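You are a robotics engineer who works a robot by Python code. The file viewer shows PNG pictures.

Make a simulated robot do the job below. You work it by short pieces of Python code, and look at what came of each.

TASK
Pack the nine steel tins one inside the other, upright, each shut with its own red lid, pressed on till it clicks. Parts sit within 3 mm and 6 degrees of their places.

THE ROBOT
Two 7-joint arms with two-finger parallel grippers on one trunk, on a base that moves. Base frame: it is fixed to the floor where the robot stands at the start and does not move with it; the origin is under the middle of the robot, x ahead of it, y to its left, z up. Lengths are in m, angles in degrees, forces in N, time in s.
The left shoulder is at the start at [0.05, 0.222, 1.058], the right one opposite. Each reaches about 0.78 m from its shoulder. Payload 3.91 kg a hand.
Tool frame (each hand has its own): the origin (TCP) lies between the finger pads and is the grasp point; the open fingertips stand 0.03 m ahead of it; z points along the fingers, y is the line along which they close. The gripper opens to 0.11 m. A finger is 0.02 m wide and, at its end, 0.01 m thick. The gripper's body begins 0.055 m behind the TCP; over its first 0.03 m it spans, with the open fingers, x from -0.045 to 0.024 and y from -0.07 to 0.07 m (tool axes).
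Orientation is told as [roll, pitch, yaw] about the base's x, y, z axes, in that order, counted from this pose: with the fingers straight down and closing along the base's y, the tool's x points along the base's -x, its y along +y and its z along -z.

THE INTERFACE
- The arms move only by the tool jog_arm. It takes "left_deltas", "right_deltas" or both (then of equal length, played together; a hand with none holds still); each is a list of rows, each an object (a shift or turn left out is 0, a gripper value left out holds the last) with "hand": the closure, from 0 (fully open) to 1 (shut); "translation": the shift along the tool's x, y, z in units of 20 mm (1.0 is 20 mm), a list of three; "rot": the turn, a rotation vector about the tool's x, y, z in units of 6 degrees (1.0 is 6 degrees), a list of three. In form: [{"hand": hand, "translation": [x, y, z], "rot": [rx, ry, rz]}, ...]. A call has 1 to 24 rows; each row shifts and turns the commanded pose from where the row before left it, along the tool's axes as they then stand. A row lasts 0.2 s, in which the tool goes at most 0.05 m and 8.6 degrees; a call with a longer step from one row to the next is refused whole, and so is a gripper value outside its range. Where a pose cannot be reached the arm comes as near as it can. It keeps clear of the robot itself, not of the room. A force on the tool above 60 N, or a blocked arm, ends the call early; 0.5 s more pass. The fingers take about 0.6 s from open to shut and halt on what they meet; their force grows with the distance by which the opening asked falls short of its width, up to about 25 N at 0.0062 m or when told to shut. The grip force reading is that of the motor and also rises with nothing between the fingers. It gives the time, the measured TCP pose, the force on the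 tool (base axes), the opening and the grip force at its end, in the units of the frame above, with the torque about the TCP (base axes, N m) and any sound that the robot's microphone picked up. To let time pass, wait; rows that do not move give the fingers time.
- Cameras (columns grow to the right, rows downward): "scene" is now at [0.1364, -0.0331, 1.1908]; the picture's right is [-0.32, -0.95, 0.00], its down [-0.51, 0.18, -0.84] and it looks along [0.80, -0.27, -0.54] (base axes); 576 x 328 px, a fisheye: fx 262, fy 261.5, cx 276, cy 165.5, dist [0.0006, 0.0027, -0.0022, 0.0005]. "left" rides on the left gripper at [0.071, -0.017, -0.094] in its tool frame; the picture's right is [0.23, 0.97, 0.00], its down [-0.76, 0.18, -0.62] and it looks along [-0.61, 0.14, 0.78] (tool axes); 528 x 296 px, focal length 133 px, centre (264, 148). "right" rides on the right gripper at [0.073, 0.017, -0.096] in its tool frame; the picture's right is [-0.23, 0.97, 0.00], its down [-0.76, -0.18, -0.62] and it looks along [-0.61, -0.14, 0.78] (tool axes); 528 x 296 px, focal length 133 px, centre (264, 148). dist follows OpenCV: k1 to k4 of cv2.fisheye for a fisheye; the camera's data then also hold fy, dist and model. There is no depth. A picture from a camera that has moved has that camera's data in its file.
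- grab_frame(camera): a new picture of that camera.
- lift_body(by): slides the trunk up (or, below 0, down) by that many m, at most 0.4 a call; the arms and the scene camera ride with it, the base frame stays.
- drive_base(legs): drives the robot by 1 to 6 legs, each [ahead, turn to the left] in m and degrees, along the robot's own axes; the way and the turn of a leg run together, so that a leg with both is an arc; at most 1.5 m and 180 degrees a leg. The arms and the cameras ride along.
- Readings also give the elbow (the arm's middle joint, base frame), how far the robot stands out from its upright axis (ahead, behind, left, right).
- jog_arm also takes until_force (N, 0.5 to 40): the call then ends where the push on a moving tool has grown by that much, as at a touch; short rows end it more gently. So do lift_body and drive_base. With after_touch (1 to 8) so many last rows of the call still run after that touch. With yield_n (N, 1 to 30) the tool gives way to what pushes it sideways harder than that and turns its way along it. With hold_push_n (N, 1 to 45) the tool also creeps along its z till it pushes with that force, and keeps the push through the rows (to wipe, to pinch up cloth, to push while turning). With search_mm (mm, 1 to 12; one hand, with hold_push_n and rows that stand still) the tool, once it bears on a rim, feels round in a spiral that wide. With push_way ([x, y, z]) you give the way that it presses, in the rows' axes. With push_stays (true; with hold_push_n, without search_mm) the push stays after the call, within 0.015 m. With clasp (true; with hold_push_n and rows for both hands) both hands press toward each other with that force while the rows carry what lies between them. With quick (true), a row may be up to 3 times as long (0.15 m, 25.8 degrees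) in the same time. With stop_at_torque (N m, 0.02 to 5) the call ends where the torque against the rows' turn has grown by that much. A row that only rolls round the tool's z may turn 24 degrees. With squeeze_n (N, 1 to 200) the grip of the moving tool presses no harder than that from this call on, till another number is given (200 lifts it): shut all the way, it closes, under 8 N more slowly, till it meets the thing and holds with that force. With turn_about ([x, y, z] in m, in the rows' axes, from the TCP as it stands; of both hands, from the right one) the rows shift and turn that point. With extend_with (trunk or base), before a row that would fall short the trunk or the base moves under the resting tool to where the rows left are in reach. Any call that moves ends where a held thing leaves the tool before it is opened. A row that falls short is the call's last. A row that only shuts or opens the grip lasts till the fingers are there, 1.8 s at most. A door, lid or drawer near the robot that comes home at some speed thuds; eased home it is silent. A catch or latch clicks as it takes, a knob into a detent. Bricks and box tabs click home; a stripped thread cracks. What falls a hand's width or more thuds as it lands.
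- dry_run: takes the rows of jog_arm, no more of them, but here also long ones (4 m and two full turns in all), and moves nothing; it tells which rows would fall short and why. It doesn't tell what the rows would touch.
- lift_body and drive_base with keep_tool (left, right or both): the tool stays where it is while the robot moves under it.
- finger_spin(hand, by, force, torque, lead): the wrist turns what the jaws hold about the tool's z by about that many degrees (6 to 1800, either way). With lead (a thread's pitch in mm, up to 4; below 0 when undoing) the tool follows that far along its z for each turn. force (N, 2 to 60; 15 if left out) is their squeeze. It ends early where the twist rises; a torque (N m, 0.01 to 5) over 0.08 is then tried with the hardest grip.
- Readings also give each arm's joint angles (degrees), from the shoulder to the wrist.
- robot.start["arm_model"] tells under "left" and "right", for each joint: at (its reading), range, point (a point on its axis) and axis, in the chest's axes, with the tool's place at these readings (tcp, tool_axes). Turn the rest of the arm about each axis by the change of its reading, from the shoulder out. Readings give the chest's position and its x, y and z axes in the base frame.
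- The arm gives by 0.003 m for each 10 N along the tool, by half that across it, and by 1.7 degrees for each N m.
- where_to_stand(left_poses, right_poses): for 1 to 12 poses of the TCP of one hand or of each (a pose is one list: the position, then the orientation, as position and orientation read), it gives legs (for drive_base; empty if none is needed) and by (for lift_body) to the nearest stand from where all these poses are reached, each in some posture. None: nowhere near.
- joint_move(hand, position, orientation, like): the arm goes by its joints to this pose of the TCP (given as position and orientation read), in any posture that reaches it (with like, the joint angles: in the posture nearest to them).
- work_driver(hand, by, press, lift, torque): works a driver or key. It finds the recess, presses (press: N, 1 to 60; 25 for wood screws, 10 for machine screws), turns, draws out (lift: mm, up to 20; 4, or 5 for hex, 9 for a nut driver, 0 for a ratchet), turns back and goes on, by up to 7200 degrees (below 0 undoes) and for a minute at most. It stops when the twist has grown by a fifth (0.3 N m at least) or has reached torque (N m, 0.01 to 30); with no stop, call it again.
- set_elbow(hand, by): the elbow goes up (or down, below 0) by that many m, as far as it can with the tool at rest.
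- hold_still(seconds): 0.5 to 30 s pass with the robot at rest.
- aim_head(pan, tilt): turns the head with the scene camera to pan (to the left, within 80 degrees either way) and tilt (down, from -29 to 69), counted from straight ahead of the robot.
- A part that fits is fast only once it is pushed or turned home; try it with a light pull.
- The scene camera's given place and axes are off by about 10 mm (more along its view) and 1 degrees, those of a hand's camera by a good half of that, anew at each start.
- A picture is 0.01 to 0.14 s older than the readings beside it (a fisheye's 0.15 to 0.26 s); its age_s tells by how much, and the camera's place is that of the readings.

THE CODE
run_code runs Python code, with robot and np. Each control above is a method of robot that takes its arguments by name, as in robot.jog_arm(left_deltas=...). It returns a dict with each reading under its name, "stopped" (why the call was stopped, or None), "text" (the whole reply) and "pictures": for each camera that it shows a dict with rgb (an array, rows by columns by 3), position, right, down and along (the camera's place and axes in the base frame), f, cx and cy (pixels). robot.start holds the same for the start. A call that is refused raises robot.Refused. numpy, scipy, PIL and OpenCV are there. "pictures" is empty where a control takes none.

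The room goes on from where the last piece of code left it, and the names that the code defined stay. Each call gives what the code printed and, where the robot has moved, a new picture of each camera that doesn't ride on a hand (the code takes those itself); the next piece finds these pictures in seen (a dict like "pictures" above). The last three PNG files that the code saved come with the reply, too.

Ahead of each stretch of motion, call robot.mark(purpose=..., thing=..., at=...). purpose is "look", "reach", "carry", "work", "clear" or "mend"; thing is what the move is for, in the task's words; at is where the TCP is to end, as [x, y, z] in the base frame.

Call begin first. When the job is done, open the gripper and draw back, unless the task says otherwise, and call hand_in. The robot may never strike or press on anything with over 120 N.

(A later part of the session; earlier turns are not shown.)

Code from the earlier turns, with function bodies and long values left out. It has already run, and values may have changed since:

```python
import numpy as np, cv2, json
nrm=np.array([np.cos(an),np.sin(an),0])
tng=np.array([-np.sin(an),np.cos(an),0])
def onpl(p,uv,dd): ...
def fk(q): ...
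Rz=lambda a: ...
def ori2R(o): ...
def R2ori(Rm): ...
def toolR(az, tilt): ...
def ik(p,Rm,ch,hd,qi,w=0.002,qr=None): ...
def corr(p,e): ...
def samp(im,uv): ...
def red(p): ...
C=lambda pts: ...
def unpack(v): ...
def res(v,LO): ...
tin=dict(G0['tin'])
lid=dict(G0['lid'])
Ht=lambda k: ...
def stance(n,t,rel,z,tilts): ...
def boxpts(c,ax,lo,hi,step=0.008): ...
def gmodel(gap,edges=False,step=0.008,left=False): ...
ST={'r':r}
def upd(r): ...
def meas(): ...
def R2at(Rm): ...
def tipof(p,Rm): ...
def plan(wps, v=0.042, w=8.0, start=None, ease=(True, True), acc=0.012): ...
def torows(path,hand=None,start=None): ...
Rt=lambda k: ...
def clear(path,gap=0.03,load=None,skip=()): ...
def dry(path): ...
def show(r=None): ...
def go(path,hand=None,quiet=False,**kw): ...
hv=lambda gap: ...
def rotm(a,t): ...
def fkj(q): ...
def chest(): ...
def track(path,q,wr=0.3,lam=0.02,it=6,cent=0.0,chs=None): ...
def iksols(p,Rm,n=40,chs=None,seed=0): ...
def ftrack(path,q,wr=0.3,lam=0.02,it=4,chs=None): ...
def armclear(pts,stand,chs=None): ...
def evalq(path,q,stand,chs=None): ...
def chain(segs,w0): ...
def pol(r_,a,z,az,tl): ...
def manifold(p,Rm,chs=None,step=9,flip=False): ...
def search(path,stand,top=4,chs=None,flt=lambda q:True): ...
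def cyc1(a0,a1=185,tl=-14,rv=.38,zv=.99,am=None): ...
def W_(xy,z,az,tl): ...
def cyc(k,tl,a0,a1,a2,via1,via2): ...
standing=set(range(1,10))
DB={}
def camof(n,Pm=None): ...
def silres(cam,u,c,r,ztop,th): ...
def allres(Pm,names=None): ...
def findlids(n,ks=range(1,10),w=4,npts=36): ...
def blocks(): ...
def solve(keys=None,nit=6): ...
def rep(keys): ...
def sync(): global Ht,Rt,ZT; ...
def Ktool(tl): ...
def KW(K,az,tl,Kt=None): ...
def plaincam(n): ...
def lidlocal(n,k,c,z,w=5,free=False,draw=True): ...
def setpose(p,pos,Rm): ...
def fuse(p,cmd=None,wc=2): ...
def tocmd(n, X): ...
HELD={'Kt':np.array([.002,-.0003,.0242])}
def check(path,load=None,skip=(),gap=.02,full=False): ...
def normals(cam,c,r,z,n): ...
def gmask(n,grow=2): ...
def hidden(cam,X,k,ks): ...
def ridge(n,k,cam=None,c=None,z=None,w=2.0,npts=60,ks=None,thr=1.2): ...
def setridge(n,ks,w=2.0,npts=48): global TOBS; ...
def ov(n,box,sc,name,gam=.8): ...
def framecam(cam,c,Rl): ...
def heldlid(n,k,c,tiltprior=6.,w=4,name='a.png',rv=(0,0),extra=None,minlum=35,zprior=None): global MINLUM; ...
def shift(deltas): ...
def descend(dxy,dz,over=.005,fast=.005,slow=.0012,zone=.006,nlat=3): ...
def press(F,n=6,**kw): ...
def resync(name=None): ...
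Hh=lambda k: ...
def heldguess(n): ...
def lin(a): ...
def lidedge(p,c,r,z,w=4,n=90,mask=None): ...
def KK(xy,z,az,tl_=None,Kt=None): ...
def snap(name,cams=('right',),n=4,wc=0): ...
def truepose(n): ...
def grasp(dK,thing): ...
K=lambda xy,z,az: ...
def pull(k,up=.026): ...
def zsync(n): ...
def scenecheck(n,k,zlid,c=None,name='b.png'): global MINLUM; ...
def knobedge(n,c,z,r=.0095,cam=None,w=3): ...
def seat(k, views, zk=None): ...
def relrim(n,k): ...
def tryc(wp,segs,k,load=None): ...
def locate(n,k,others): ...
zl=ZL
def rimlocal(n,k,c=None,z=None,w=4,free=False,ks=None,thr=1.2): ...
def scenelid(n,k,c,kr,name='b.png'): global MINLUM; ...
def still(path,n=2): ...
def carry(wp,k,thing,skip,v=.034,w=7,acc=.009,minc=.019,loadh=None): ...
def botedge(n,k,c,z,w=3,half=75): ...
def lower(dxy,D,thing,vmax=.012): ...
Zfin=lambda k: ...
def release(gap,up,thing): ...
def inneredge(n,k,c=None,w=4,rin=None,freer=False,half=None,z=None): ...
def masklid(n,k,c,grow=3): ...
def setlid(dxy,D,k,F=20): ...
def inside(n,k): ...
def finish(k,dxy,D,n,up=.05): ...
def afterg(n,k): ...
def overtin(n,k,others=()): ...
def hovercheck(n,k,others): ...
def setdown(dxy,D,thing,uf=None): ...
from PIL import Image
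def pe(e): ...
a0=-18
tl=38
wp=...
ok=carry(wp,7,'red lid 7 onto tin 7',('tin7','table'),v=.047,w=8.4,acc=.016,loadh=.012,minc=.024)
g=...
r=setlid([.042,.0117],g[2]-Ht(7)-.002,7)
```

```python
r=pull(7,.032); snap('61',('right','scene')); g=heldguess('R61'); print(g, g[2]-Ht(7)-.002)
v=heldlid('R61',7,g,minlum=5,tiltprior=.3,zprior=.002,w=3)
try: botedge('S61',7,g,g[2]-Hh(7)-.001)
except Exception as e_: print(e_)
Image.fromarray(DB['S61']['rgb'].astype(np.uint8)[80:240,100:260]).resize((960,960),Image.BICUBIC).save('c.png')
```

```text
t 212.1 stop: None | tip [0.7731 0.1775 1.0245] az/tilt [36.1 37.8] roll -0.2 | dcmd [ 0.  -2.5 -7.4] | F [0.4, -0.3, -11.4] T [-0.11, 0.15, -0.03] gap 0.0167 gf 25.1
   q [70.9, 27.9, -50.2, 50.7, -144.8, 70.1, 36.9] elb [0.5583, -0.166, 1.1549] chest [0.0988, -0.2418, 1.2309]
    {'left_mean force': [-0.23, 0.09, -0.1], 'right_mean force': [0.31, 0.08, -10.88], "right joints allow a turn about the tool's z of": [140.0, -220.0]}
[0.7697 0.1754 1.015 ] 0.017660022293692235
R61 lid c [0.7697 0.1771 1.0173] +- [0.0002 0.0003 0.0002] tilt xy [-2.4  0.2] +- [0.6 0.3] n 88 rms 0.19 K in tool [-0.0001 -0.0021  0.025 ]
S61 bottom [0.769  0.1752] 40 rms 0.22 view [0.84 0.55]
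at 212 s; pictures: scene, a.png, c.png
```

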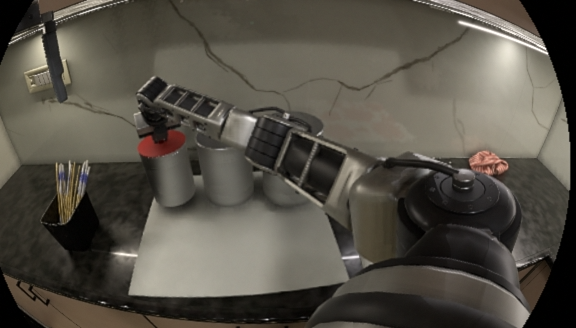

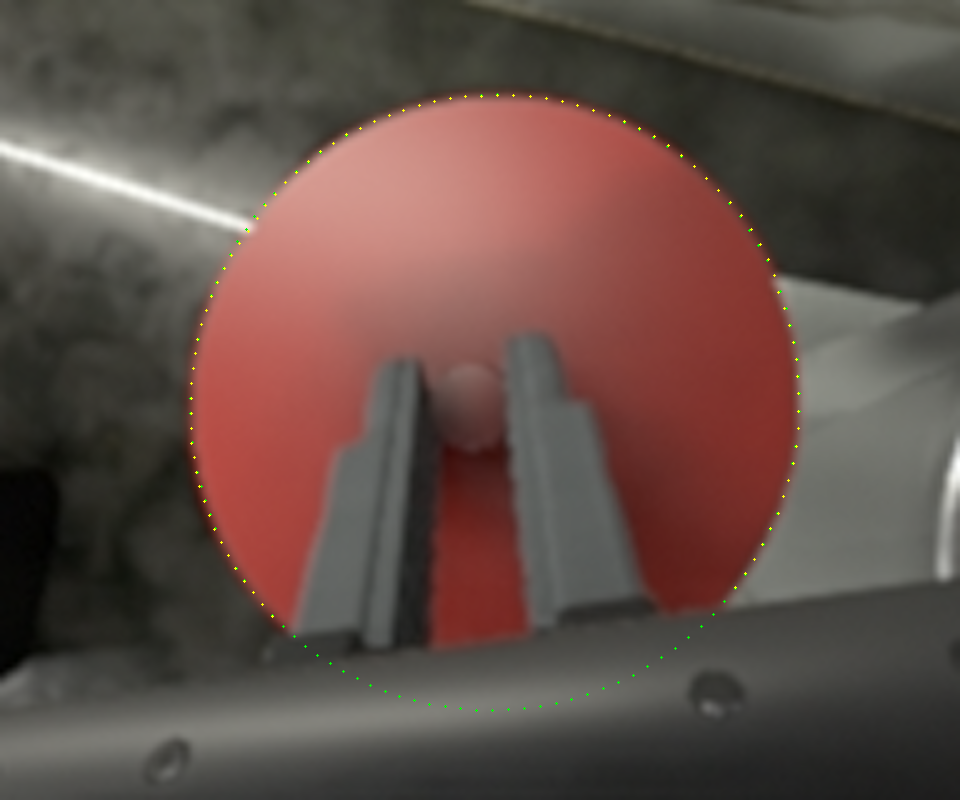

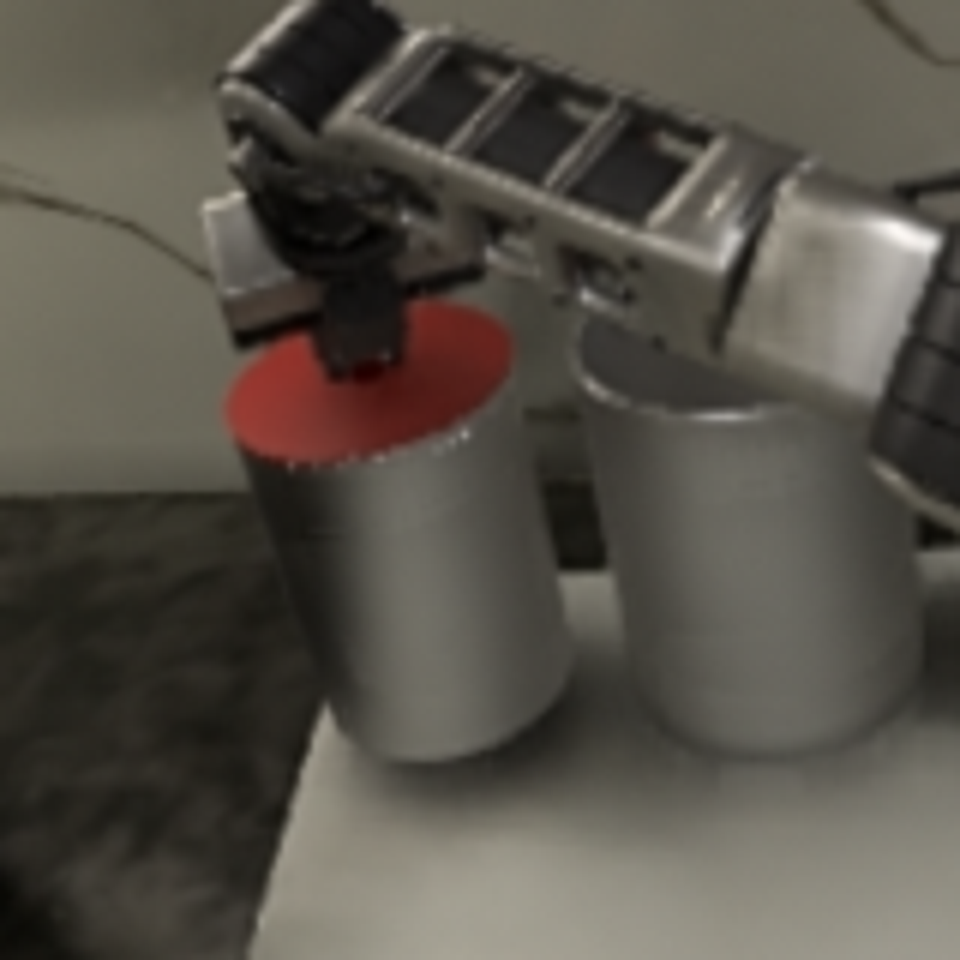

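```python
v=heldlid('R61',7,g,minlum=5,tiltprior=.05,zprior=.002,w=3); p_,R_=DB['R61']['tcp']; Kt_=R_.T@(v[:3]+[0,0,.0105]-p_); print(Kt_)
zsync('R61'); standing.discard(7); HELD['Kt']=(Kt_+np.array([-.0014,-.0007,.0250]))/2; print(HELD['Kt'])
p_,R_=ST['cmd']; K0=p_+R_@HELD['Kt']; print(K0); zK=Ht(8)+.013+Hh(7)+.002+.0105
for name,wp in {'a':[K(K0[:2]+[-.018,.002],K0[2]+.09,35),K(K0[:2]+[-.03,-.005],zK-.02,33),K((tin[7]+tin[8])/2+[-.025,.015],zK+.014,30),K(tin[8],zK,27)],
                }.items():
    path=plan(wp,v=.028,w=7,acc=.007); print(name); e=check(path,load=(Rt(7),Hh(7)+.008))
    for j in range(len(path)): print(j,(path[j][0]+path[j][1]@HELD['Kt']).round(3),clear(path[j:j+1],.017,(Rt(7),Hh(7)+.008)))
    p2=chain([[K(tin[8],Zfin(7)+.0105,wp[-1][3])]],wp[-1]); e2=evalq(p2,e['tr'][-1][0],standing); print('   down',pe(e2),clear(p2,.034,None,(8,)))
```

```text
R61 lid c [0.7698 0.1759 1.0166] +- [0.0001 0.0001 0.0001] tilt xy [-0.  0.] +- [0.1 0.1] n 87 rms 0.27 K in tool [-0.0012 -0.0007  0.025 ]
[-0.0012 -0.0007  0.025 ]
[-0.0013 -0.0007  0.025 ]
[0.7695 0.1781 1.0271]
a
n 18 err 0.0001 marg 15.6 (13, 6) arm 0.042 ('cab', 8) qend [83, 50, -41, 73, -136, 99, 33] dq 4.0 | {'tin8': (0.014, 'load', 17), 'cab': (0.029, 'wrist', 8)} | every row is in reach
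0 [0.768 0.179 1.033] {}
1 [0.765 0.179 1.046] {}
2 [0.761 0.18  1.066] {}
3 [0.756 0.18  1.091] {}
4 [0.751 0.18  1.117] {}
5 [0.747 0.18  1.143] {}
6 [0.743 0.178 1.169] {}
7 [0.74  0.175 1.195] {'cab': (0.033, 'wrist', 0)}
8 [0.742 0.164 1.218] {'tin8': (0.03, 'load', 0), 'cab': (0.029, 'wrist', 0)}
9 [0.751 0.143 1.23 ] {'tin8': (0.02, 'load', 0)}
10 [0.762 0.12  1.238] {'tin8': (0.027, 'load', 0)}
11 [0.772 0.096 1.24 ] {'tin8': (0.028, 'load', 0)}
12 [0.783 0.072 1.239] {'tin8': (0.028, 'load', 0)}
13 [0.794 0.048 1.237] {'tin8': (0.026, 'load', 0)}
14 [0.803 0.03  1.234] {'tin8': (0.023, 'load', 0)}
15 [0.81  0.016 1.231] {'tin8': (0.019, 'load', 0)}
16 [0.815 0.007 1.228] {'tin8': (0.016, 'load', 0)}
17 [0.817 0.002 1.226] {'tin8': (0.014, 'load', 0)}
   down err 0.0001 marg 16 (0, 6) arm 0.089 ('niche', 0) q [53, 57, -43, 82, -139, 74, 47] dq 6 {'tin8': (0.028, 'body', 6), 'tin9': (0.032, 'body', 6)}
at 212 s; pictures: scene, a.png
```

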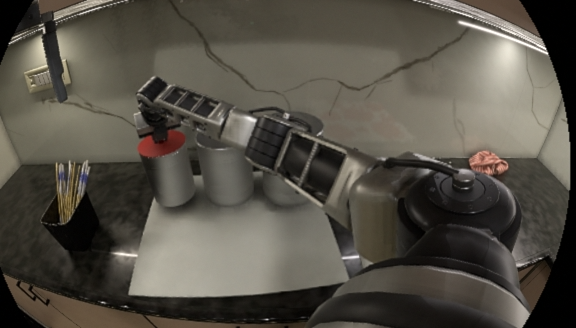

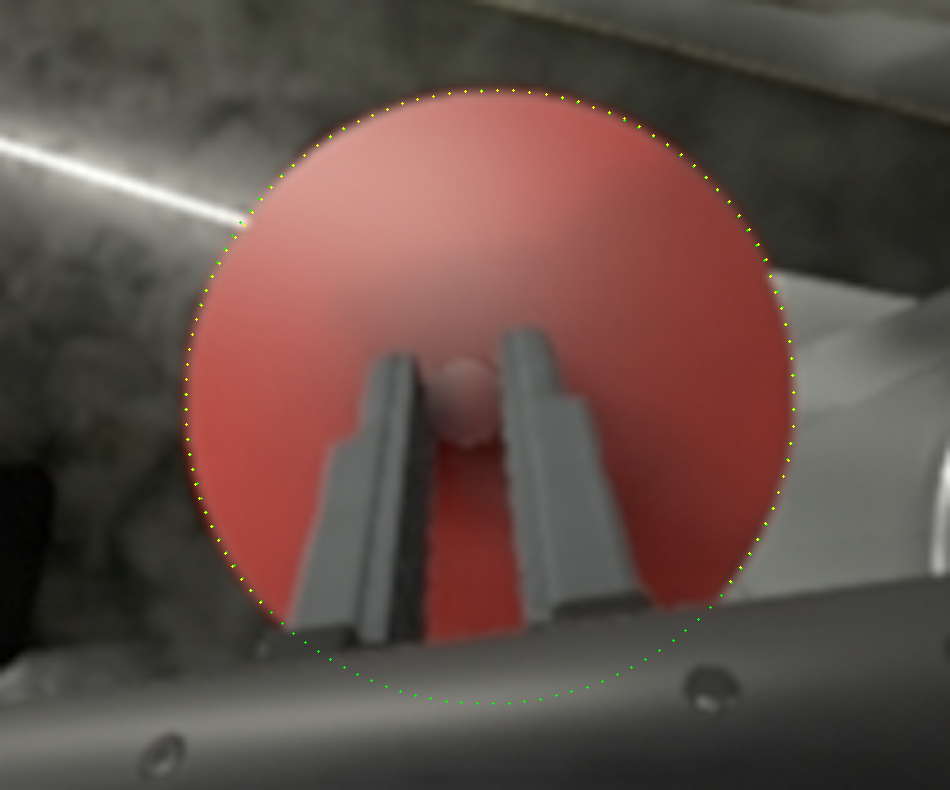

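```python
wp=[K(K0[:2]+[-.022,.002],K0[2]+.09,35),K(K0[:2]+[-.042,-.008],zK-.014,33),K((tin[7]+tin[8])/2+[-.028,.012],zK+.016,30),K(tin[8],zK,27)]
ok=carry(wp,7,'7 shut tins into tin 8',('tin8','table'),v=.028,acc=.007)
if ok: g=hovercheck('62',7,[9])
```

```text
n 18 err 0.0001 marg 15.4 (13, 6) arm 0.046 ('cab', 8) qend [83, 50, -41, 73, -136, 99, 33] dq 4.0 | {'tin8': (0.014, 'load', 17), 'cab': (0.029, 'cam', 8)} | every row is in reach
t 216.3 stop: None | tip [0.8236 0.0029 1.2228] az/tilt [27.2 38.1] roll -0.2 | dcmd [ 2.8 -0.9 -0. ] | F [0.0, 0.0, -11.2] T [-0.05, 0.1, -0.02] gap 0.0167 gf 25.1
   q [85.6, 52.3, -46.7, 72.3, -132.7, 96.3, 34.1] elb [0.6066, -0.2735, 1.2319] chest [0.0989, -0.242, 1.231]
    {'left_mean force': [-0.01, 0.05, 0.32], 'right_mean force': [0.05, 0.24, -11.1], "right joints allow a turn about the tool's z of": [150.0, -210.0]}
guess [0.8196 0.0017 1.2149] raw-cmd [ 0.0028 -0.0009 -0.0005] guess-map [ 2.8 -0.8]
R62 rim 9 [ 0.8466 -0.1847  1.0455] +- [0.0002 0.0003] n 46 rms 0.12
   frame offset by tin 9 [-0.3  2.3]
   frame offset by lid 8 [-1.   3.8] (90, 0.06)
   frame offset by lid 9 [-2.2  4.4] (43, 0.27)
scene lid [ 0.8119 -0.0022  0.0698] 80
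S62 rim 8 [0.8166 0.003  1.0201] +- [0.0005 0.0006] n 43 rms 0.18
   scene lid-rim mm [-4.6 -5.2] along view -6.0 left -3.6 view dir [0.95 0.3 ]
S62 bottom [ 0.816  -0.0005] 44 rms 0.39 view [0.95 0.3 ]
at 216 s; pictures: scene, a.png, b.png
```

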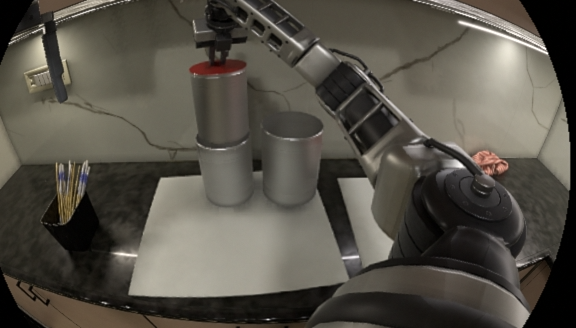

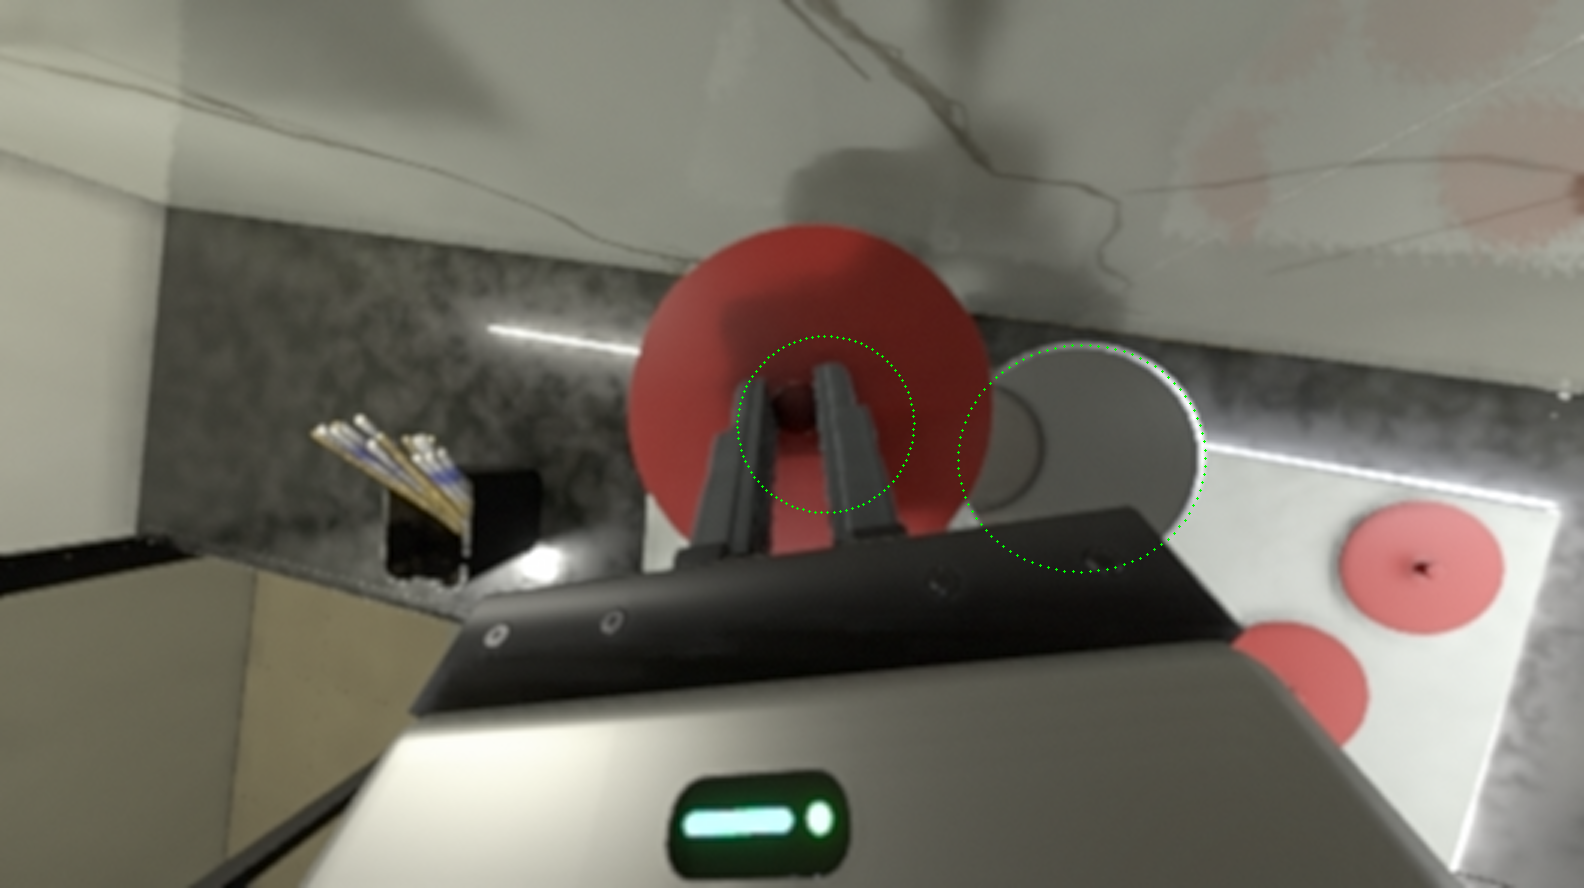

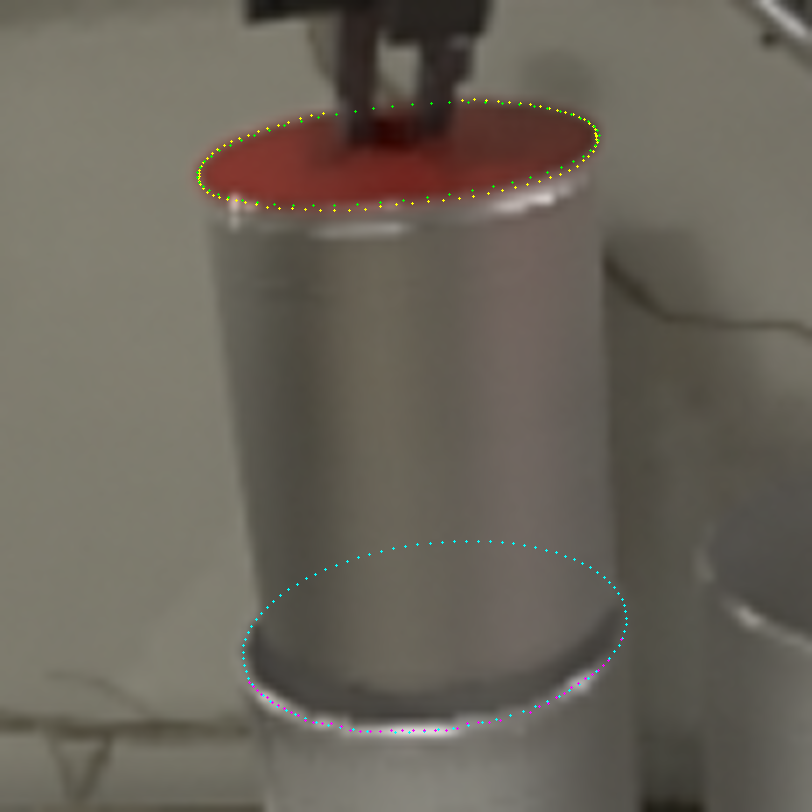

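```python
zsync('R62')
r=lower([-.002,.003],g[2]-Zfin(7)-.005,'7 shut tins into tin 8'); snap('63'); d_=inside('63',7); print(d_)
```

```text
t 221.2 stop: None | tip [0.8209 0.0056 1.0134] az/tilt [27.3 37.9] roll -0.2 | dcmd [ 2.2 -1.2 -0.4] | F [0.0, -0.8, -10.0] T [-0.04, 0.13, 0.01] gap 0.0167 gf 24.9
   q [57.2, 58.6, -49.7, 81.5, -135.8, 72.2, 48.6] elb [0.5999, -0.3248, 1.1513] chest [0.099, -0.2421, 1.231]
    {'left_mean force': [0.2, 0.01, -0.34], 'right_mean force': [0.05, -0.16, -11.1], "right joints allow a turn about the tool's z of": [140.0, -230.0]}
R63 rim 8 [0.8178 0.0044 1.0201] +- [0.0001 0.0001] n 54 rms 0.15
R63 inner 8 [0.8181 0.0043] wall 0.0041 +- [0.0002 0.0002] 71 rms 0.43
R63 lid c [0.8164 0.0049 1.0045] +- [0.0002 0.0001 0.0002] tilt xy [ 0.1 -0.1] +- [0.2 0.2] n 85 rms 0.21 K in tool [-0.0019 -0.0007  0.0258]
   guess-inner [ -1.8   0.6 -14.6] fit-inner [ -1.8   0.6 -15.7] guess-ridge [ -1.5   0.5 -14.6] z above final 0.0040
[-0.0018  0.0006 -0.0151]
at 221 s; pictures: scene, a.png
```

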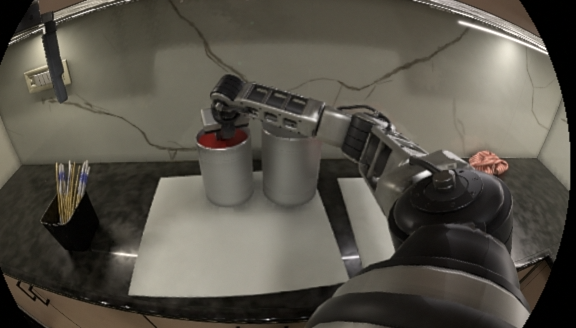

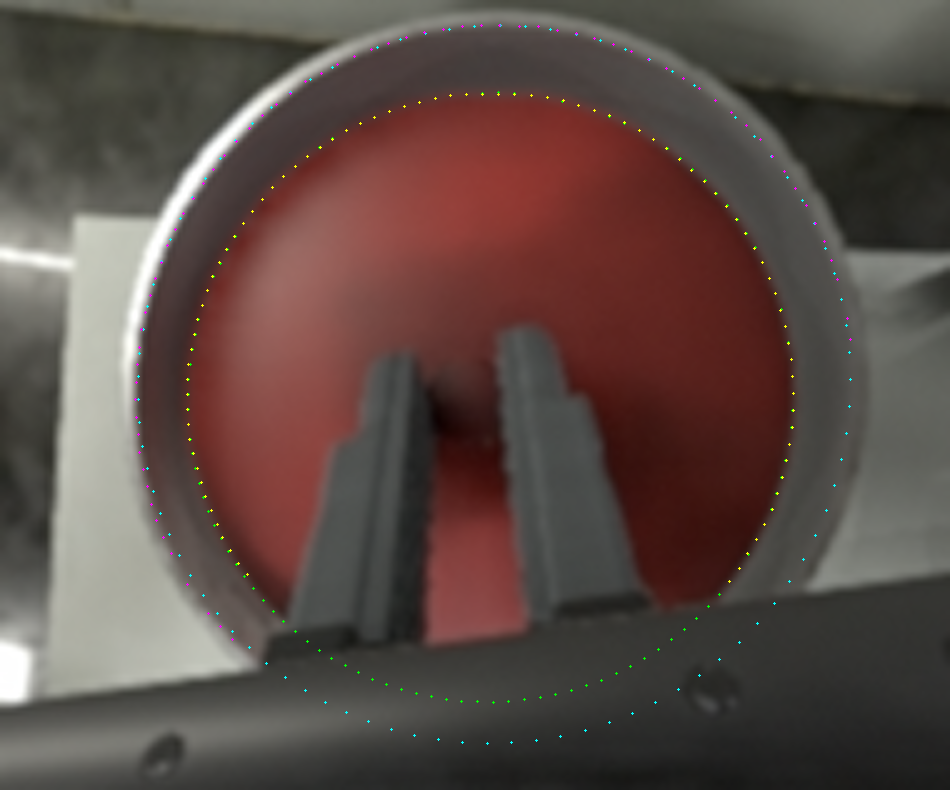

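```python
finish(7,[.0015,-.0004],.0035,'64')
```

```text
t 223.4 stop: stopped in row 9 (right hand): the force on the tool changed by as much as was asked; the commanded pose now lies on the row's line, as far along as the tool got | tip [0.8197 0.0059 1.0105] az/tilt [27.2 38. ] roll -0.1 | dcmd [0. 0. 0.] | F [-1.3, -0.8, -6.2] T [-0.02, 0.09, 0.01] gap 0.0167 gf 25.0
   q [56.9, 58.5, -49.7, 81.3, -136.1, 71.7, 48.7] elb [0.601, -0.3243, 1.1487] chest [0.0973, -0.2413, 1.2315]
    {"right joints allow a turn about the tool's z of": [140.0, -230.0], 'stopped in row 9 (right hand)': "the force on the tool changed by as much as was asked; the commanded pose now lies on the row's line, as far along as the tool got"}
down 0.0030 of 0.0035
R64a rim 8 [0.8156 0.0044 1.0201] +- [0.0001 0.0001] n 53 rms 0.15
R64a inner 8 [0.8159 0.0043] wall 0.0041 +- [0.0001 0.0001] 67 rms 0.28
R64a lid c [0.8152 0.0049 1.0012] +- [0.0002 0.0001 0.0002] tilt xy [ 0.1 -0. ] +- [0.2 0.2] n 84 rms 0.20 K in tool [-0.0022 -0.0006  0.026 ]
   guess-inner [ -0.7   0.8 -17.6] fit-inner [ -0.7   0.6 -19. ] guess-ridge [ -0.3   0.7 -17.6] z above final 0.0010
t 226.3 stop: None | tip [0.8228 0.0078 1.0617] az/tilt [27.1 38. ] roll -0.0 | dcmd [2.5 1.5 0.8] | F [-0.6, -0.8, 0.1] T [0.0, 0.03, -0.03] gap 0.0321 gf 0.0
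   q [62.5, 58.3, -48.2, 81.3, -134.1, 77.9, 45.3] elb [0.6035, -0.3211, 1.1668] chest [0.0969, -0.2414, 1.2316]
    {"right joints allow a turn about the tool's z of": [150.0, -220.0]}
R64b inner 8 [0.8171 0.0042] wall 0.0041 +- [0.0002 0.0002] 61 rms 0.28
R64b rim 8 [0.8174 0.0045 1.0201] +- [0.0002 0.0002] n 51 rms 0.27
R64b lid c [0.8164 0.005  1.0015] +- [0.0001 0.0001 0.    ] tilt xy [0. 0.] +- [0.1 0. ] n 71 rms 0.21 K in tool [-0.0351 -0.0006  0.0647]
FINAL offset mm [-0.6  0.7] [-1.   0.5]
S64b rim 8 NOT SEEN
at 226 s; pictures: scene, a.png
```

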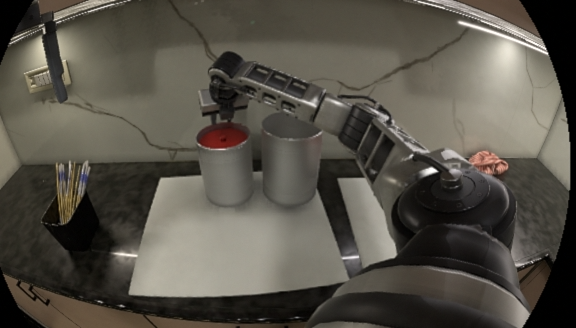

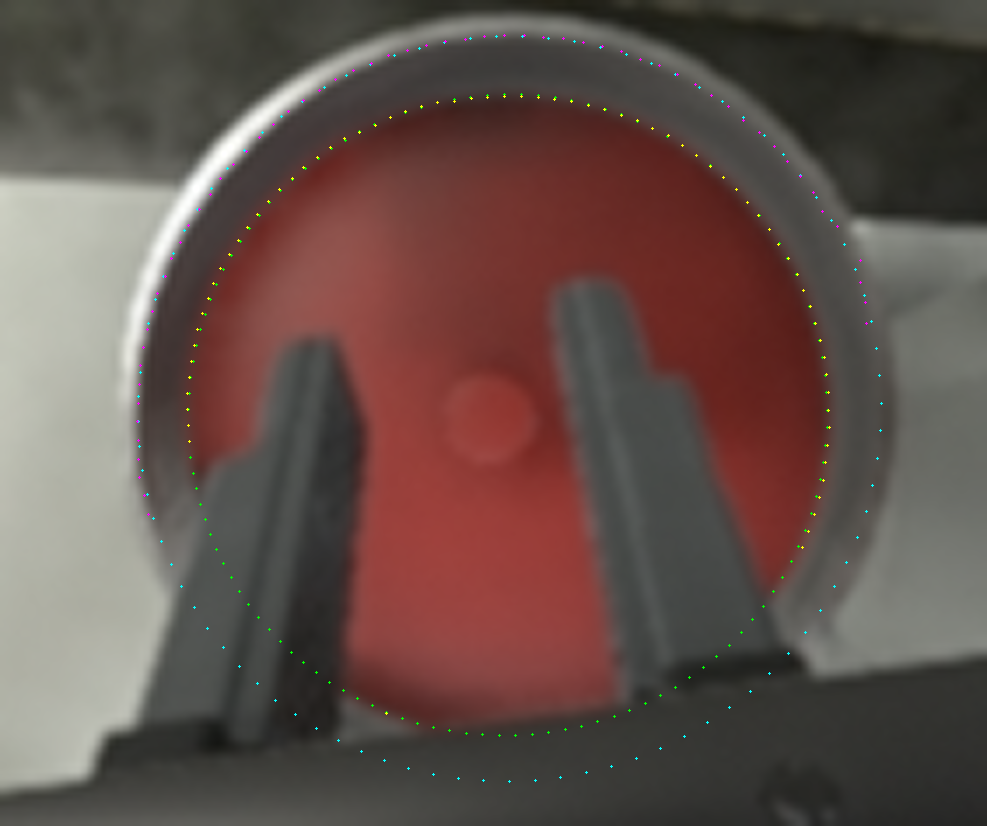

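```python
tin[8]=np.array([0.8172,0.0044]); ST['cmd']=(DB['R64b']['raw'][0].copy(),ST['cmd'][1])
qn=np.array(ST['r']['right_joint angles']); c0_,Cr_=chest(); zK=Ht(9)+.013+Hh(8)+.002+.0105; print(zK,standing, lid[8]@nrm[:2],lid[8]@tng[:2])
def cyc8(TT,a0,dz,a8=27,a9=10,verbose=True):
    global tl
    tl=TT; chs=(c0_+[0,0,-dz],Cr_); zg=zl+.0105
    wp=[KK(tin[8]+[-.02,-.06],1.105,22),KK([.79,-.22],1.115,2),KK([.81,-.47],1.05,a0+12),KK(lid[8]+[-.01,.01],zg+.035+dz+.03,a0),KK(lid[8],zg+.035+dz,a0)]
    path=plan(wp,v=.047,w=8.4,acc=.016); e=evalq(path,qn,standing); print('== tilt',TT,'az',a0,'dz',dz,'\n   reach',pe(e),clear(path,.034))
    w1=KK(lid[8],zg+.035,a0); p1=chain([[KK(lid[8],zg,a0)]],w1); e1=evalq(p1,e['tr'][-1][0],standing,chs); print('   down',pe(e1),clear(p1,.034))
    w2=[KK(lid[8]+[-.015,.03],.90,a0+2),KK([.80,-.47],1.05,a0+15),KK([.78,-.22],1.115,5),KK(tin[8]+[-.04,-.03],1.085,a8-2),KK(tin[8]+[-.042,-.012],Ht(8)+.042,a8),KK(tin[8],Ht(8)+.012,a8)]
    p2=chain([w2],KK(lid[8],zg,a0)); e2=evalq(p2,e1['tr'][-1][0],standing,chs); print('   lid',pe(e2),clear(p2,.017,(Rt(8),.012),(8,)))
    w3=[KK(tin[8]+[-.04,0],zK-.014,a8-4),KK((tin[8]+tin[9])/2+[-.025,.012],zK+.016,(a8+a9)/2),KK(tin[9],zK,a9)]
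    p3=chain([w3],w2[-1]); e3=evalq(p3,e2['tr'][-1][0],{9},chs); print('   up',pe(e3),clear(p3,.017,None,(8,)))
    p4=chain([[KK(tin[9],Zfin(8)+.0105,a9)]],w3[-1]); e4=evalq(p4,e3['tr'][-1][0],{9},chs); print('   in',pe(e4),clear(p4,.034,None,(8,9)))
for TT,a0,dz in [(45,-35,0),(45,-35,.05),(45,-35,.09),(41,-35,.09),(38,-35,.09),(38,-35,.13),(41,-35,.13)]: cyc8(TT,a0,dz)
```

```text
1.2765919116664122 {8, 9} 0.773525785546432 -0.7891515913130346
== tilt 45 az -35 dz 0 
   reach err 0.0011 marg 0 (19, 3) arm 0.140 ('cab', 8) q [49, 89, -147, 44, -108, -3, 116] dq 16 {}
   down err 0.0009 marg 0 (1, 3) arm 0.115 ('counter', 1) q [29, 78, -147, 34, -90, -9, 118] dq 19 {'table': (0.001, 'fin2', 1)}
   lid err 0.0065 marg 0 (0, 3) arm 0.115 ('counter', 0) q [53, 60, -46, 87, -143, 70, 52] dq 37 {'tin9': (0.028, 'load', 19), 'table': (0.001, 'fin2', 0)}
   up err 0.0001 marg 8 (8, 6) arm 0.039 ('niche', 9) q [80, 75, -35, 88, -133, 102, 38] dq 7 {'niche': (0.025, 'wrist', 9)}
   in err 0.0001 marg 13 (0, 6) arm 0.054 ('niche', 0) q [46, 92, -54, 101, -133, 61, 72] dq 9 {'tin9': (0.019, 'body', 6)}
== tilt 45 az -35 dz 0.05 
   reach err 0.0002 marg 19 (19, 3) arm 0.141 ('cab', 9) q [58, 104, -128, 54, -99, 10, 80] dq 10 {}
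   down err 0.0001 marg 2 (1, 3) arm 0.115 ('counter', 1) q [59, 95, -144, 48, -93, 2, 90] dq 17 {'table': (0.001, 'fin2', 1)}
   lid err 0.0001 marg 2 (0, 3) arm 0.098 ('tin9', 21) q [50, 53, -28, 87, -148, 81, 41] dq 22 {'tin9': (0.028, 'load', 19), 'table': (0.001, 'fin2', 0)}
   up err 0.0001 marg 1 (9, 6) arm 0.039 ('niche', 9) q [86, 64, -26, 80, -147, 112, 26] dq 8 {'niche': (0.025, 'wrist', 9)}
   in err 0.0001 marg 3 (0, 6) arm 0.054 ('niche', 0) q [22, 96, -24, 101, -126, 64, 67] dq 14 {'tin9': (0.019, 'body', 6)}
== tilt 45 az -35 dz 0.09 
   reach err 0.0001 marg 20 (12, 2) arm 0.142 ('cab', 8) q [58, 111, -116, 59, -99, 18, 70] dq 10 {}
   down err 0.0000 marg 20 (1, 3) arm 0.115 ('counter', 1) q [60, 105, -127, 54, -99, 12, 77] dq 11 {'table': (0.001, 'fin2', 1)}
   lid err 0.0001 marg 9 (8, 2) arm 0.115 ('counter', 0) q [-40, 131, 21, 87, -101, 42, 70] dq 14 {'tin9': (0.028, 'load', 19), 'table': (0.001, 'fin2', 0)}
   up err 0.0001 marg 4 (6, 2) arm 0.039 ('niche', 9) q [-4, 126, 18, 73, -88, 77, 42] dq 7 {'niche': (0.025, 'wrist', 9)}
   in err 0.0001 marg 21 (0, 2) arm 0.054 ('niche', 0) q [11, 102, -12, 100, -119, 65, 66] dq 8 {'tin9': (0.019, 'body', 6)}
== tilt 41 az -35 dz 0.09 
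   reach err 0.0001 marg 20 (12, 2) arm 0.133 ('cab', 8) q [68, 112, -117, 55, -88, 24, 51] dq 11 {}
   down err 0.0000 marg 17 (1, 3) arm 0.125 ('counter', 1) q [73, 107, -130, 50, -83, 19, 52] dq 13 {'table': (0.003, 'fin2', 1)}
   lid err 0.0001 marg 10 (8, 2) arm 0.125 ('counter', 0) q [-41, 132, 22, 83, -92, 44, 62] dq 17 {'tin9': (0.028, 'load', 19), 'table': (0.003, 'fin2', 0)}
   up err 0.0001 marg 3 (6, 2) arm 0.028 ('niche', 8) q [-8, 128, 20, 67, -83, 79, 38] dq 8 {'niche': (0.013, 'wrist', 8)}
   in err 0.0000 marg 19 (0, 2) arm 0.044 ('niche', 0) q [4, 103, -5, 97, -113, 66, 62] dq 8 {'tin9': (0.025, 'body', 6), 'niche': (0.029, 'wrist', 0)}
== tilt 38 az -35 dz 0.09 
   reach err 0.0001 marg 21 (12, 2) arm 0.126 ('cab', 9) q [73, 111, -117, 51, -83, 29, 42] dq 11 {}
   down err 0.0000 marg 16 (1, 3) arm 0.132 ('counter', 1) q [80, 107, -131, 47, -77, 25, 41] dq 14 {'table': (0.004, 'fin2', 1)}
   lid err 0.0001 marg 12 (8, 2) arm 0.132 ('counter', 0) q [-43, 132, 24, 80, -87, 46, 57] dq 18 {'tin9': (0.028, 'load', 19), 'table': (0.004, 'fin2', 0)}
   up err 0.0001 marg 2 (6, 2) arm 0.021 ('niche', 8) q [-11, 129, 22, 62, -80, 82, 35] dq 9 {'niche': (0.006, 'wrist', 8)}
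   in err 0.0000 marg 18 (0, 2) arm 0.037 ('niche', 0) q [-1, 104, 0, 94, -108, 66, 59] dq 9 {'tin9': (0.029, 'body', 6), 'niche': (0.022, 'wrist', 0)}
== tilt 38 az -35 dz 0.13 
   reach err 0.0001 marg 20 (13, 2) arm 0.128 ('cab', 8) q [68, 115, -106, 54, -86, 35, 41] dq 11 {}
   down err 0.0001 marg 31 (1, 3) arm 0.132 ('counter', 1) q [73, 112, -116, 52, -83, 30, 42] dq 10 {'table': (0.004, 'fin2', 1)}
   lid err 0.0001 marg 10 (8, 2) arm 0.132 ('counter', 0) q [-38, 135, 22, 77, -80, 48, 51] dq 12 {'tin9': (0.028, 'load', 19), 'table': (0.004, 'fin2', 0)}
   up err 0.0003 marg 0 (6, 2) arm 0.021 ('niche', 8) q [-18, 130, 37, 51, -86, 90, 30] dq 15 {'niche': (0.006, 'wrist', 8)}
   in err 0.0001 marg 17 (0, 2) arm 0.037 ('niche', 0) q [-10, 98, 22, 92, -111, 78, 53] dq 12 {'tin9': (0.029, 'body', 6), 'niche': (0.022, 'wrist', 0)}
== tilt 41 az -35 dz 0.13 
   reach err 0.0001 marg 19 (13, 2) arm 0.134 ('cab', 8) q [64, 116, -107, 58, -90, 30, 49] dq 11 {}
   down err 0.0001 marg 31 (0, 2) arm 0.125 ('counter', 1) q [68, 112, -116, 55, -88, 25, 51] dq 9 {'table': (0.003, 'fin2', 1)}
   lid err 0.0001 marg 8 (8, 2) arm 0.125 ('counter', 0) q [-36, 135, 19, 81, -84, 45, 56] dq 12 {'tin9': (0.028, 'load', 19), 'table': (0.003, 'fin2', 0)}
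   up err 0.0001 marg 0 (6, 2) arm 0.028 ('niche', 8) q [-13, 131, 28, 56, -83, 84, 32] dq 10 {'niche': (0.013, 'wrist', 8)}
   in err 0.0001 marg 16 (0, 2) arm 0.044 ('niche', 0) q [2, 101, 7, 95, -112, 73, 57] dq 11 {'tin9': (0.025, 'body', 6), 'niche': (0.029, 'wrist', 0)}
at 226 s; pictures: none, as the robot has not moved
```

```python
def cyc8(TT,a0,dz,a8=27,a9=10):
    global tl
    tl=TT; chs=(c0_+[0,0,-dz],Cr_); zg=zl+.0105
    wp=[KK(tin[8]+[-.02,-.06],1.105,22),KK([.79,-.22],1.115,2),KK([.81,-.47],1.05,a0+12),KK(lid[8]+[-.01,.01],zg+.035+dz+.03,a0),KK(lid[8],zg+.035+dz,a0)]
    path=plan(wp,v=.047,w=8.4,acc=.016); e=evalq(path,qn,standing); print('== tilt',TT,'az',a0,'dz',dz,'\n   reach',pe(e),clear(path,.034))
    w1=KK(lid[8],zg+.035,a0); p1=chain([[KK(lid[8],zg,a0)]],w1); e1=evalq(p1,e['tr'][-1][0],standing,chs); print('   down',pe(e1),clear(p1,.034))
    w2=[KK(lid[8]+[-.015,.05],max(.90,zg+dz+.05),a0+4),KK([.81,-.47],1.06,a0+15),KK([.79,-.22],1.12,5),KK(tin[8]+[-.04,-.03],1.085,a8-2),KK(tin[8]+[-.042,-.012],Ht(8)+.042,a8),KK(tin[8],Ht(8)+.012,a8)]
    p2=chain([w2],KK(lid[8],zg+dz,a0)); e2=evalq(p2,e1['tr'][-1][0],standing); print('   lid',pe(e2),clear(p2,.017,(Rt(8),.012),(8,)))
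    w3=[KK(tin[8]+[-.05,-.005],zK-.02,a8-4),KK((tin[8]+tin[9])/2+[-.04,.005],zK+.008,(a8+a9)/2),KK(tin[9],zK,a9)]
    p3=chain([w3],w2[-1]); e3=evalq(p3,e2['tr'][-1][0],{9}); print('   up',pe(e3),clear(p3,.017,None,(8,)))
    p4=chain([[KK(tin[9],Zfin(8)+.0105,a9)]],w3[-1]); e4=evalq(p4,e3['tr'][-1][0],{9}); print('   in',pe(e4),clear(p4,.034,None,(8,9)))
for TT,a0,dz in [(46,-15,0),(46,-50,0),(46,-60,0),(46,-35,.08),(46,-45,.08),(46,-25,.08)]: cyc8(TT,a0,dz)
print(nrm,tng)
pl=robot.grab_frame(camera='left'); pl=pl['pictures']['left'] if 'pictures' in pl else pl
Image.fromarray(pl['rgb'].astype(np.uint8)).resize((1056,592)).save('a.png'); print(pl['position'],pl['along'])
```

```text
== tilt 46 az -15 dz 0 
   reach err 0.0248 marg 0 (18, 3) arm 0.142 ('cab', 8) q [90, 113, -147, 54, -146, -2, 95] dq 21 {}
   down err 0.0385 marg 0 (0, 3) arm 0.126 ('counter', 1) q [108, 121, -147, 55, -132, 5, 63] dq 50 {'table': (0.001, 'fin2', 1)}
   lid err 0.0163 marg 2 (0, 3) arm 0.112 ('counter', 0) q [67, 65, -67, 87, -138, 64, 60] dq 24 {'tin9': (0.028, 'load', 19), 'table': (0.001, 'fin2', 0)}
   up err 0.0001 marg 13 (8, 6) arm 0.052 ('niche', 10) q [94, 79, -55, 89, -128, 98, 42] dq 6 {}
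   in err 0.0000 marg 17 (0, 6) arm 0.056 ('niche', 0) q [68, 92, -76, 101, -135, 61, 72] dq 7 {'tin9': (0.017, 'body', 6)}
== tilt 46 az -50 dz 0 
   reach err 0.0005 marg 15 (19, 3) arm 0.140 ('cab', 9) q [43, 87, -132, 41, -82, 15, 95] dq 15 {}
   down err 0.0021 marg 15 (0, 3) arm 0.113 ('counter', 1) q [27, 78, -128, 31, -58, 12, 82] dq 23 {'table': (0.001, 'fin2', 1)}
   lid err 0.0021 marg 12 (1, 3) arm 0.112 ('counter', 0) q [61, 63, -59, 87, -140, 66, 58] dq 55 {'tin9': (0.029, 'load', 19), 'table': (0.001, 'fin2', 0)}
   up err 0.0001 marg 11 (8, 6) arm 0.052 ('niche', 10) q [88, 78, -47, 89, -129, 99, 41] dq 6 {}
   in err 0.0000 marg 16 (0, 6) arm 0.056 ('niche', 0) q [60, 92, -68, 101, -135, 61, 73] dq 7 {'tin9': (0.017, 'body', 6)}
== tilt 46 az -60 dz 0 
   reach err 0.0003 marg 24 (20, 3) arm 0.136 ('cab', 11) q [35, 83, -123, 33, -70, 25, 89] dq 17 {}
   down err 0.0020 marg 14 (1, 4) arm 0.113 ('counter', 1) q [18, 72, -117, 16, -48, 26, 77] dq 21 {'table': (0.001, 'fin2', 1)}
   lid err 0.0017 marg 11 (0, 4) arm 0.113 ('counter', 0) q [65, 64, -64, 87, -139, 65, 59] dq 47 {'tin9': (0.028, 'load', 20), 'table': (0.001, 'fin2', 0)}
   up err 0.0001 marg 12 (8, 6) arm 0.052 ('niche', 10) q [92, 79, -53, 89, -128, 98, 41] dq 6 {}
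   in err 0.0000 marg 17 (0, 6) arm 0.056 ('niche', 0) q [65, 92, -74, 101, -135, 61, 72] dq 7 {'tin9': (0.017, 'body', 6)}
== tilt 46 az -35 dz 0.08 
   reach err 0.0001 marg 20 (12, 2) arm 0.142 ('tin9', 0) q [56, 109, -119, 58, -105, 15, 79] dq 10 {}
   down err 0.0001 marg 17 (1, 3) arm 0.112 ('counter', 1) q [59, 103, -130, 54, -108, 10, 90] dq 12 {'table': (0.001, 'fin2', 1)}
   lid err 0.0001 marg 17 (0, 3) arm 0.116 ('tin9', 20) q [51, 60, -44, 87, -145, 70, 52] dq 14 {'tin9': (0.028, 'load', 18)}
   up err 0.0001 marg 7 (8, 6) arm 0.052 ('niche', 10) q [77, 76, -33, 89, -134, 102, 38] dq 6 {}
   in err 0.0001 marg 13 (0, 6) arm 0.056 ('niche', 0) q [43, 92, -52, 101, -134, 60, 73] dq 10 {'tin9': (0.017, 'body', 6)}
== tilt 46 az -45 dz 0.08 
   reach err 0.0001 marg 24 (12, 2) arm 0.142 ('tin9', 0) q [55, 107, -115, 57, -107, 25, 88] dq 10 {}
   down err 0.0001 marg 22 (1, 3) arm 0.112 ('counter', 1) q [55, 100, -125, 52, -104, 19, 94] dq 10 {'table': (0.001, 'fin2', 1)}
   lid err 0.0001 marg 20 (20, 5) arm 0.116 ('tin9', 20) q [52, 60, -45, 87, -144, 70, 53] dq 15 {'tin9': (0.028, 'load', 18)}
   up err 0.0001 marg 7 (8, 6) arm 0.052 ('niche', 10) q [78, 76, -34, 89, -133, 102, 38] dq 6 {}
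   in err 0.0001 marg 13 (0, 6) arm 0.056 ('niche', 0) q [44, 92, -53, 101, -134, 60, 73] dq 9 {'tin9': (0.017, 'body', 6)}
== tilt 46 az -25 dz 0.08 
   reach err 0.0022 marg 17 (12, 2) arm 0.142 ('tin9', 0) q [57, 111, -123, 59, -84, 5, 53] dq 15 {}
   down err 0.0006 marg 9 (1, 3) arm 0.112 ('counter', 1) q [72, 107, -138, 53, -78, 3, 46] dq 14 {'table': (0.001, 'fin2', 1)}
   lid err 0.0044 marg 0 (8, 2) arm 0.105 ('cab', 6) q [-49, 146, 1, 87, 62, -21, -74] dq 42 {'tin9': (0.028, 'load', 18)}
   up err 0.0001 marg 0 (1, 2) arm 0.052 ('niche', 10) q [3, 134, -10, 89, 99, -53, -127] dq 9 {}
   in err 0.0001 marg 13 (0, 2) arm 0.056 ('niche', 0) q [-17, 118, -16, 101, 52, -39, -83] dq 10 {'tin9': (0.017, 'body', 6)}
[0.9934 0.1149 0.    ] [-0.1149  0.9934  0.    ]
[0.3188 0.011  1.427 ] [ 0.2038  0.5888 -0.7822]
at 226 s; pictures: a.png
```

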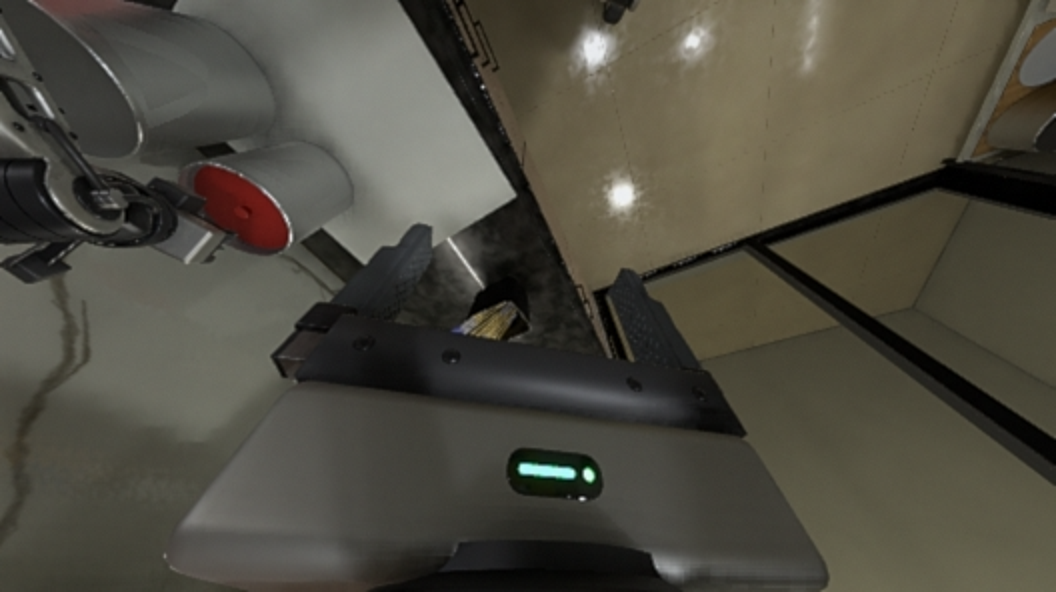

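```python
cyc8(44,-45,.08); tl=44; a0=-45; dz=.08; zg=zl+.0105
wp=[KK(tin[8]+[-.02,-.06],1.105,22),KK([.79,-.22],1.115,0),KK([.81,-.47],1.05,a0+16),KK(lid[8]+[-.01,.015],zg+.035+dz+.02,a0),KK(lid[8],zg+.035+dz,a0)]
path=plan(wp,v=.047,w=8.4,acc=.016); e=check(path,gap=.034); cl=clear(path,.034)
if min([x[0] for x in cl.values()]+[1])>.028 and e['ac'][0]>.05 and 'every' in dry(path):
    robot.mark(purpose='reach',thing='knob of red lid 8',at=(path[-1][0]-[0,0,dz]).tolist())
    r=go(path,hand=hv(.034))
    if not r['stopped'] and np.linalg.norm(meas()[0]-ST['cmd'][0])<.01:
        r=upd(robot.lift_body(by=-dz)); print(r['text'][:300]); ST['cmd']=(ST['cmd'][0]-[0,0,dz],ST['cmd'][1]); show(); snap('65'); dK=locate('R65',8,[9])
```

```text
== tilt 44 az -45 dz 0.08 
   reach err 0.0001 marg 24 (12, 2) arm 0.138 ('cab', 9) q [58, 107, -116, 55, -100, 26, 80] dq 10 {}
   down err 0.0000 marg 20 (1, 3) arm 0.117 ('counter', 1) q [59, 101, -127, 50, -95, 20, 83] dq 11 {'table': (0.002, 'fin2', 1)}
   lid err 0.0001 marg 20 (0, 3) arm 0.116 ('tin9', 20) q [53, 59, -44, 86, -143, 71, 51] dq 18 {'tin9': (0.028, 'load', 18)}
   up err 0.0001 marg 6 (8, 6) arm 0.046 ('niche', 10) q [79, 74, -34, 87, -134, 104, 37] dq 6 {'niche': (0.031, 'wrist', 10)}
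   in err 0.0001 marg 11 (0, 6) arm 0.051 ('niche', 0) q [43, 92, -51, 100, -131, 61, 70] dq 10 {'tin9': (0.02, 'body', 6)}
n 19 err 0.0001 marg 22.7 (12, 2) arm 0.139 ('cab', 9) qend [58, 107, -116, 55, -100, 26, 80] dq 10.0 | {} | every row is in reach
t 230.5 stop: None | tip [ 0.8664 -0.699   0.942 ] az/tilt [-44.5  43.7] roll 0.0 | dcmd [ 2.6  0.4 -2. ] | F [-0.1, -0.1, 0.1] T [0.0, 0.0, 0.02] gap 0.0336 gf 0.2
   q [57.9, 106.6, -115.7, 54.9, -99.3, 25.9, 78.4] elb [0.527, -0.5258, 1.2585] chest [0.0968, -0.2408, 1.2294]
    {"right joints allow a turn about the tool's z of": [100.0, -250.0]}
time: 232.0
left_position: [0.3408, 0.0793, 1.254]
left_orientation: [0.1, -0.1, 57.8]
left_contact_force: [0.9, 0.1, -1.0]
left_ft_torque: [0.0, 0.02, 0.03]
left_finger_gap: 0.1102
left_gripper_force: 0.1
left_joint angles: [122.9, -0.1, -78.1, 61.0, -64.6, 114.5, -109.7]
left_elbow: [0.0864, 0.116
t 232.0 stop: None | tip [ 0.8652 -0.6995  0.8634] az/tilt [-44.6  43.7] roll 0.1 | dcmd [ 1.5  0.  -0.6] | F [-0.4, 0.6, 0.0] T [-0.01, -0.03, 0.01] gap 0.0336 gf 0.1
   q [59.8, 106.9, -116.4, 55.0, -100.5, 26.6, 78.4] elb [0.522, -0.5251, 1.1799] chest [0.0984, -0.2428, 1.1513]
lid 8 (array([ 0.8609, -0.6937,  0.8197]), 61, 0.22) map [ 0.8591 -0.695 ] free (array([ 0.8612, -0.6941,  0.8188]), 61, 0.17)
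   other 9 (array([ 0.6712, -0.6148,  0.8197]), 0, nan) [ 0.6712 -0.6148]
dK [ 0.0002  0.0006 -0.0332]
at 232 s; pictures: scene, a.png
```

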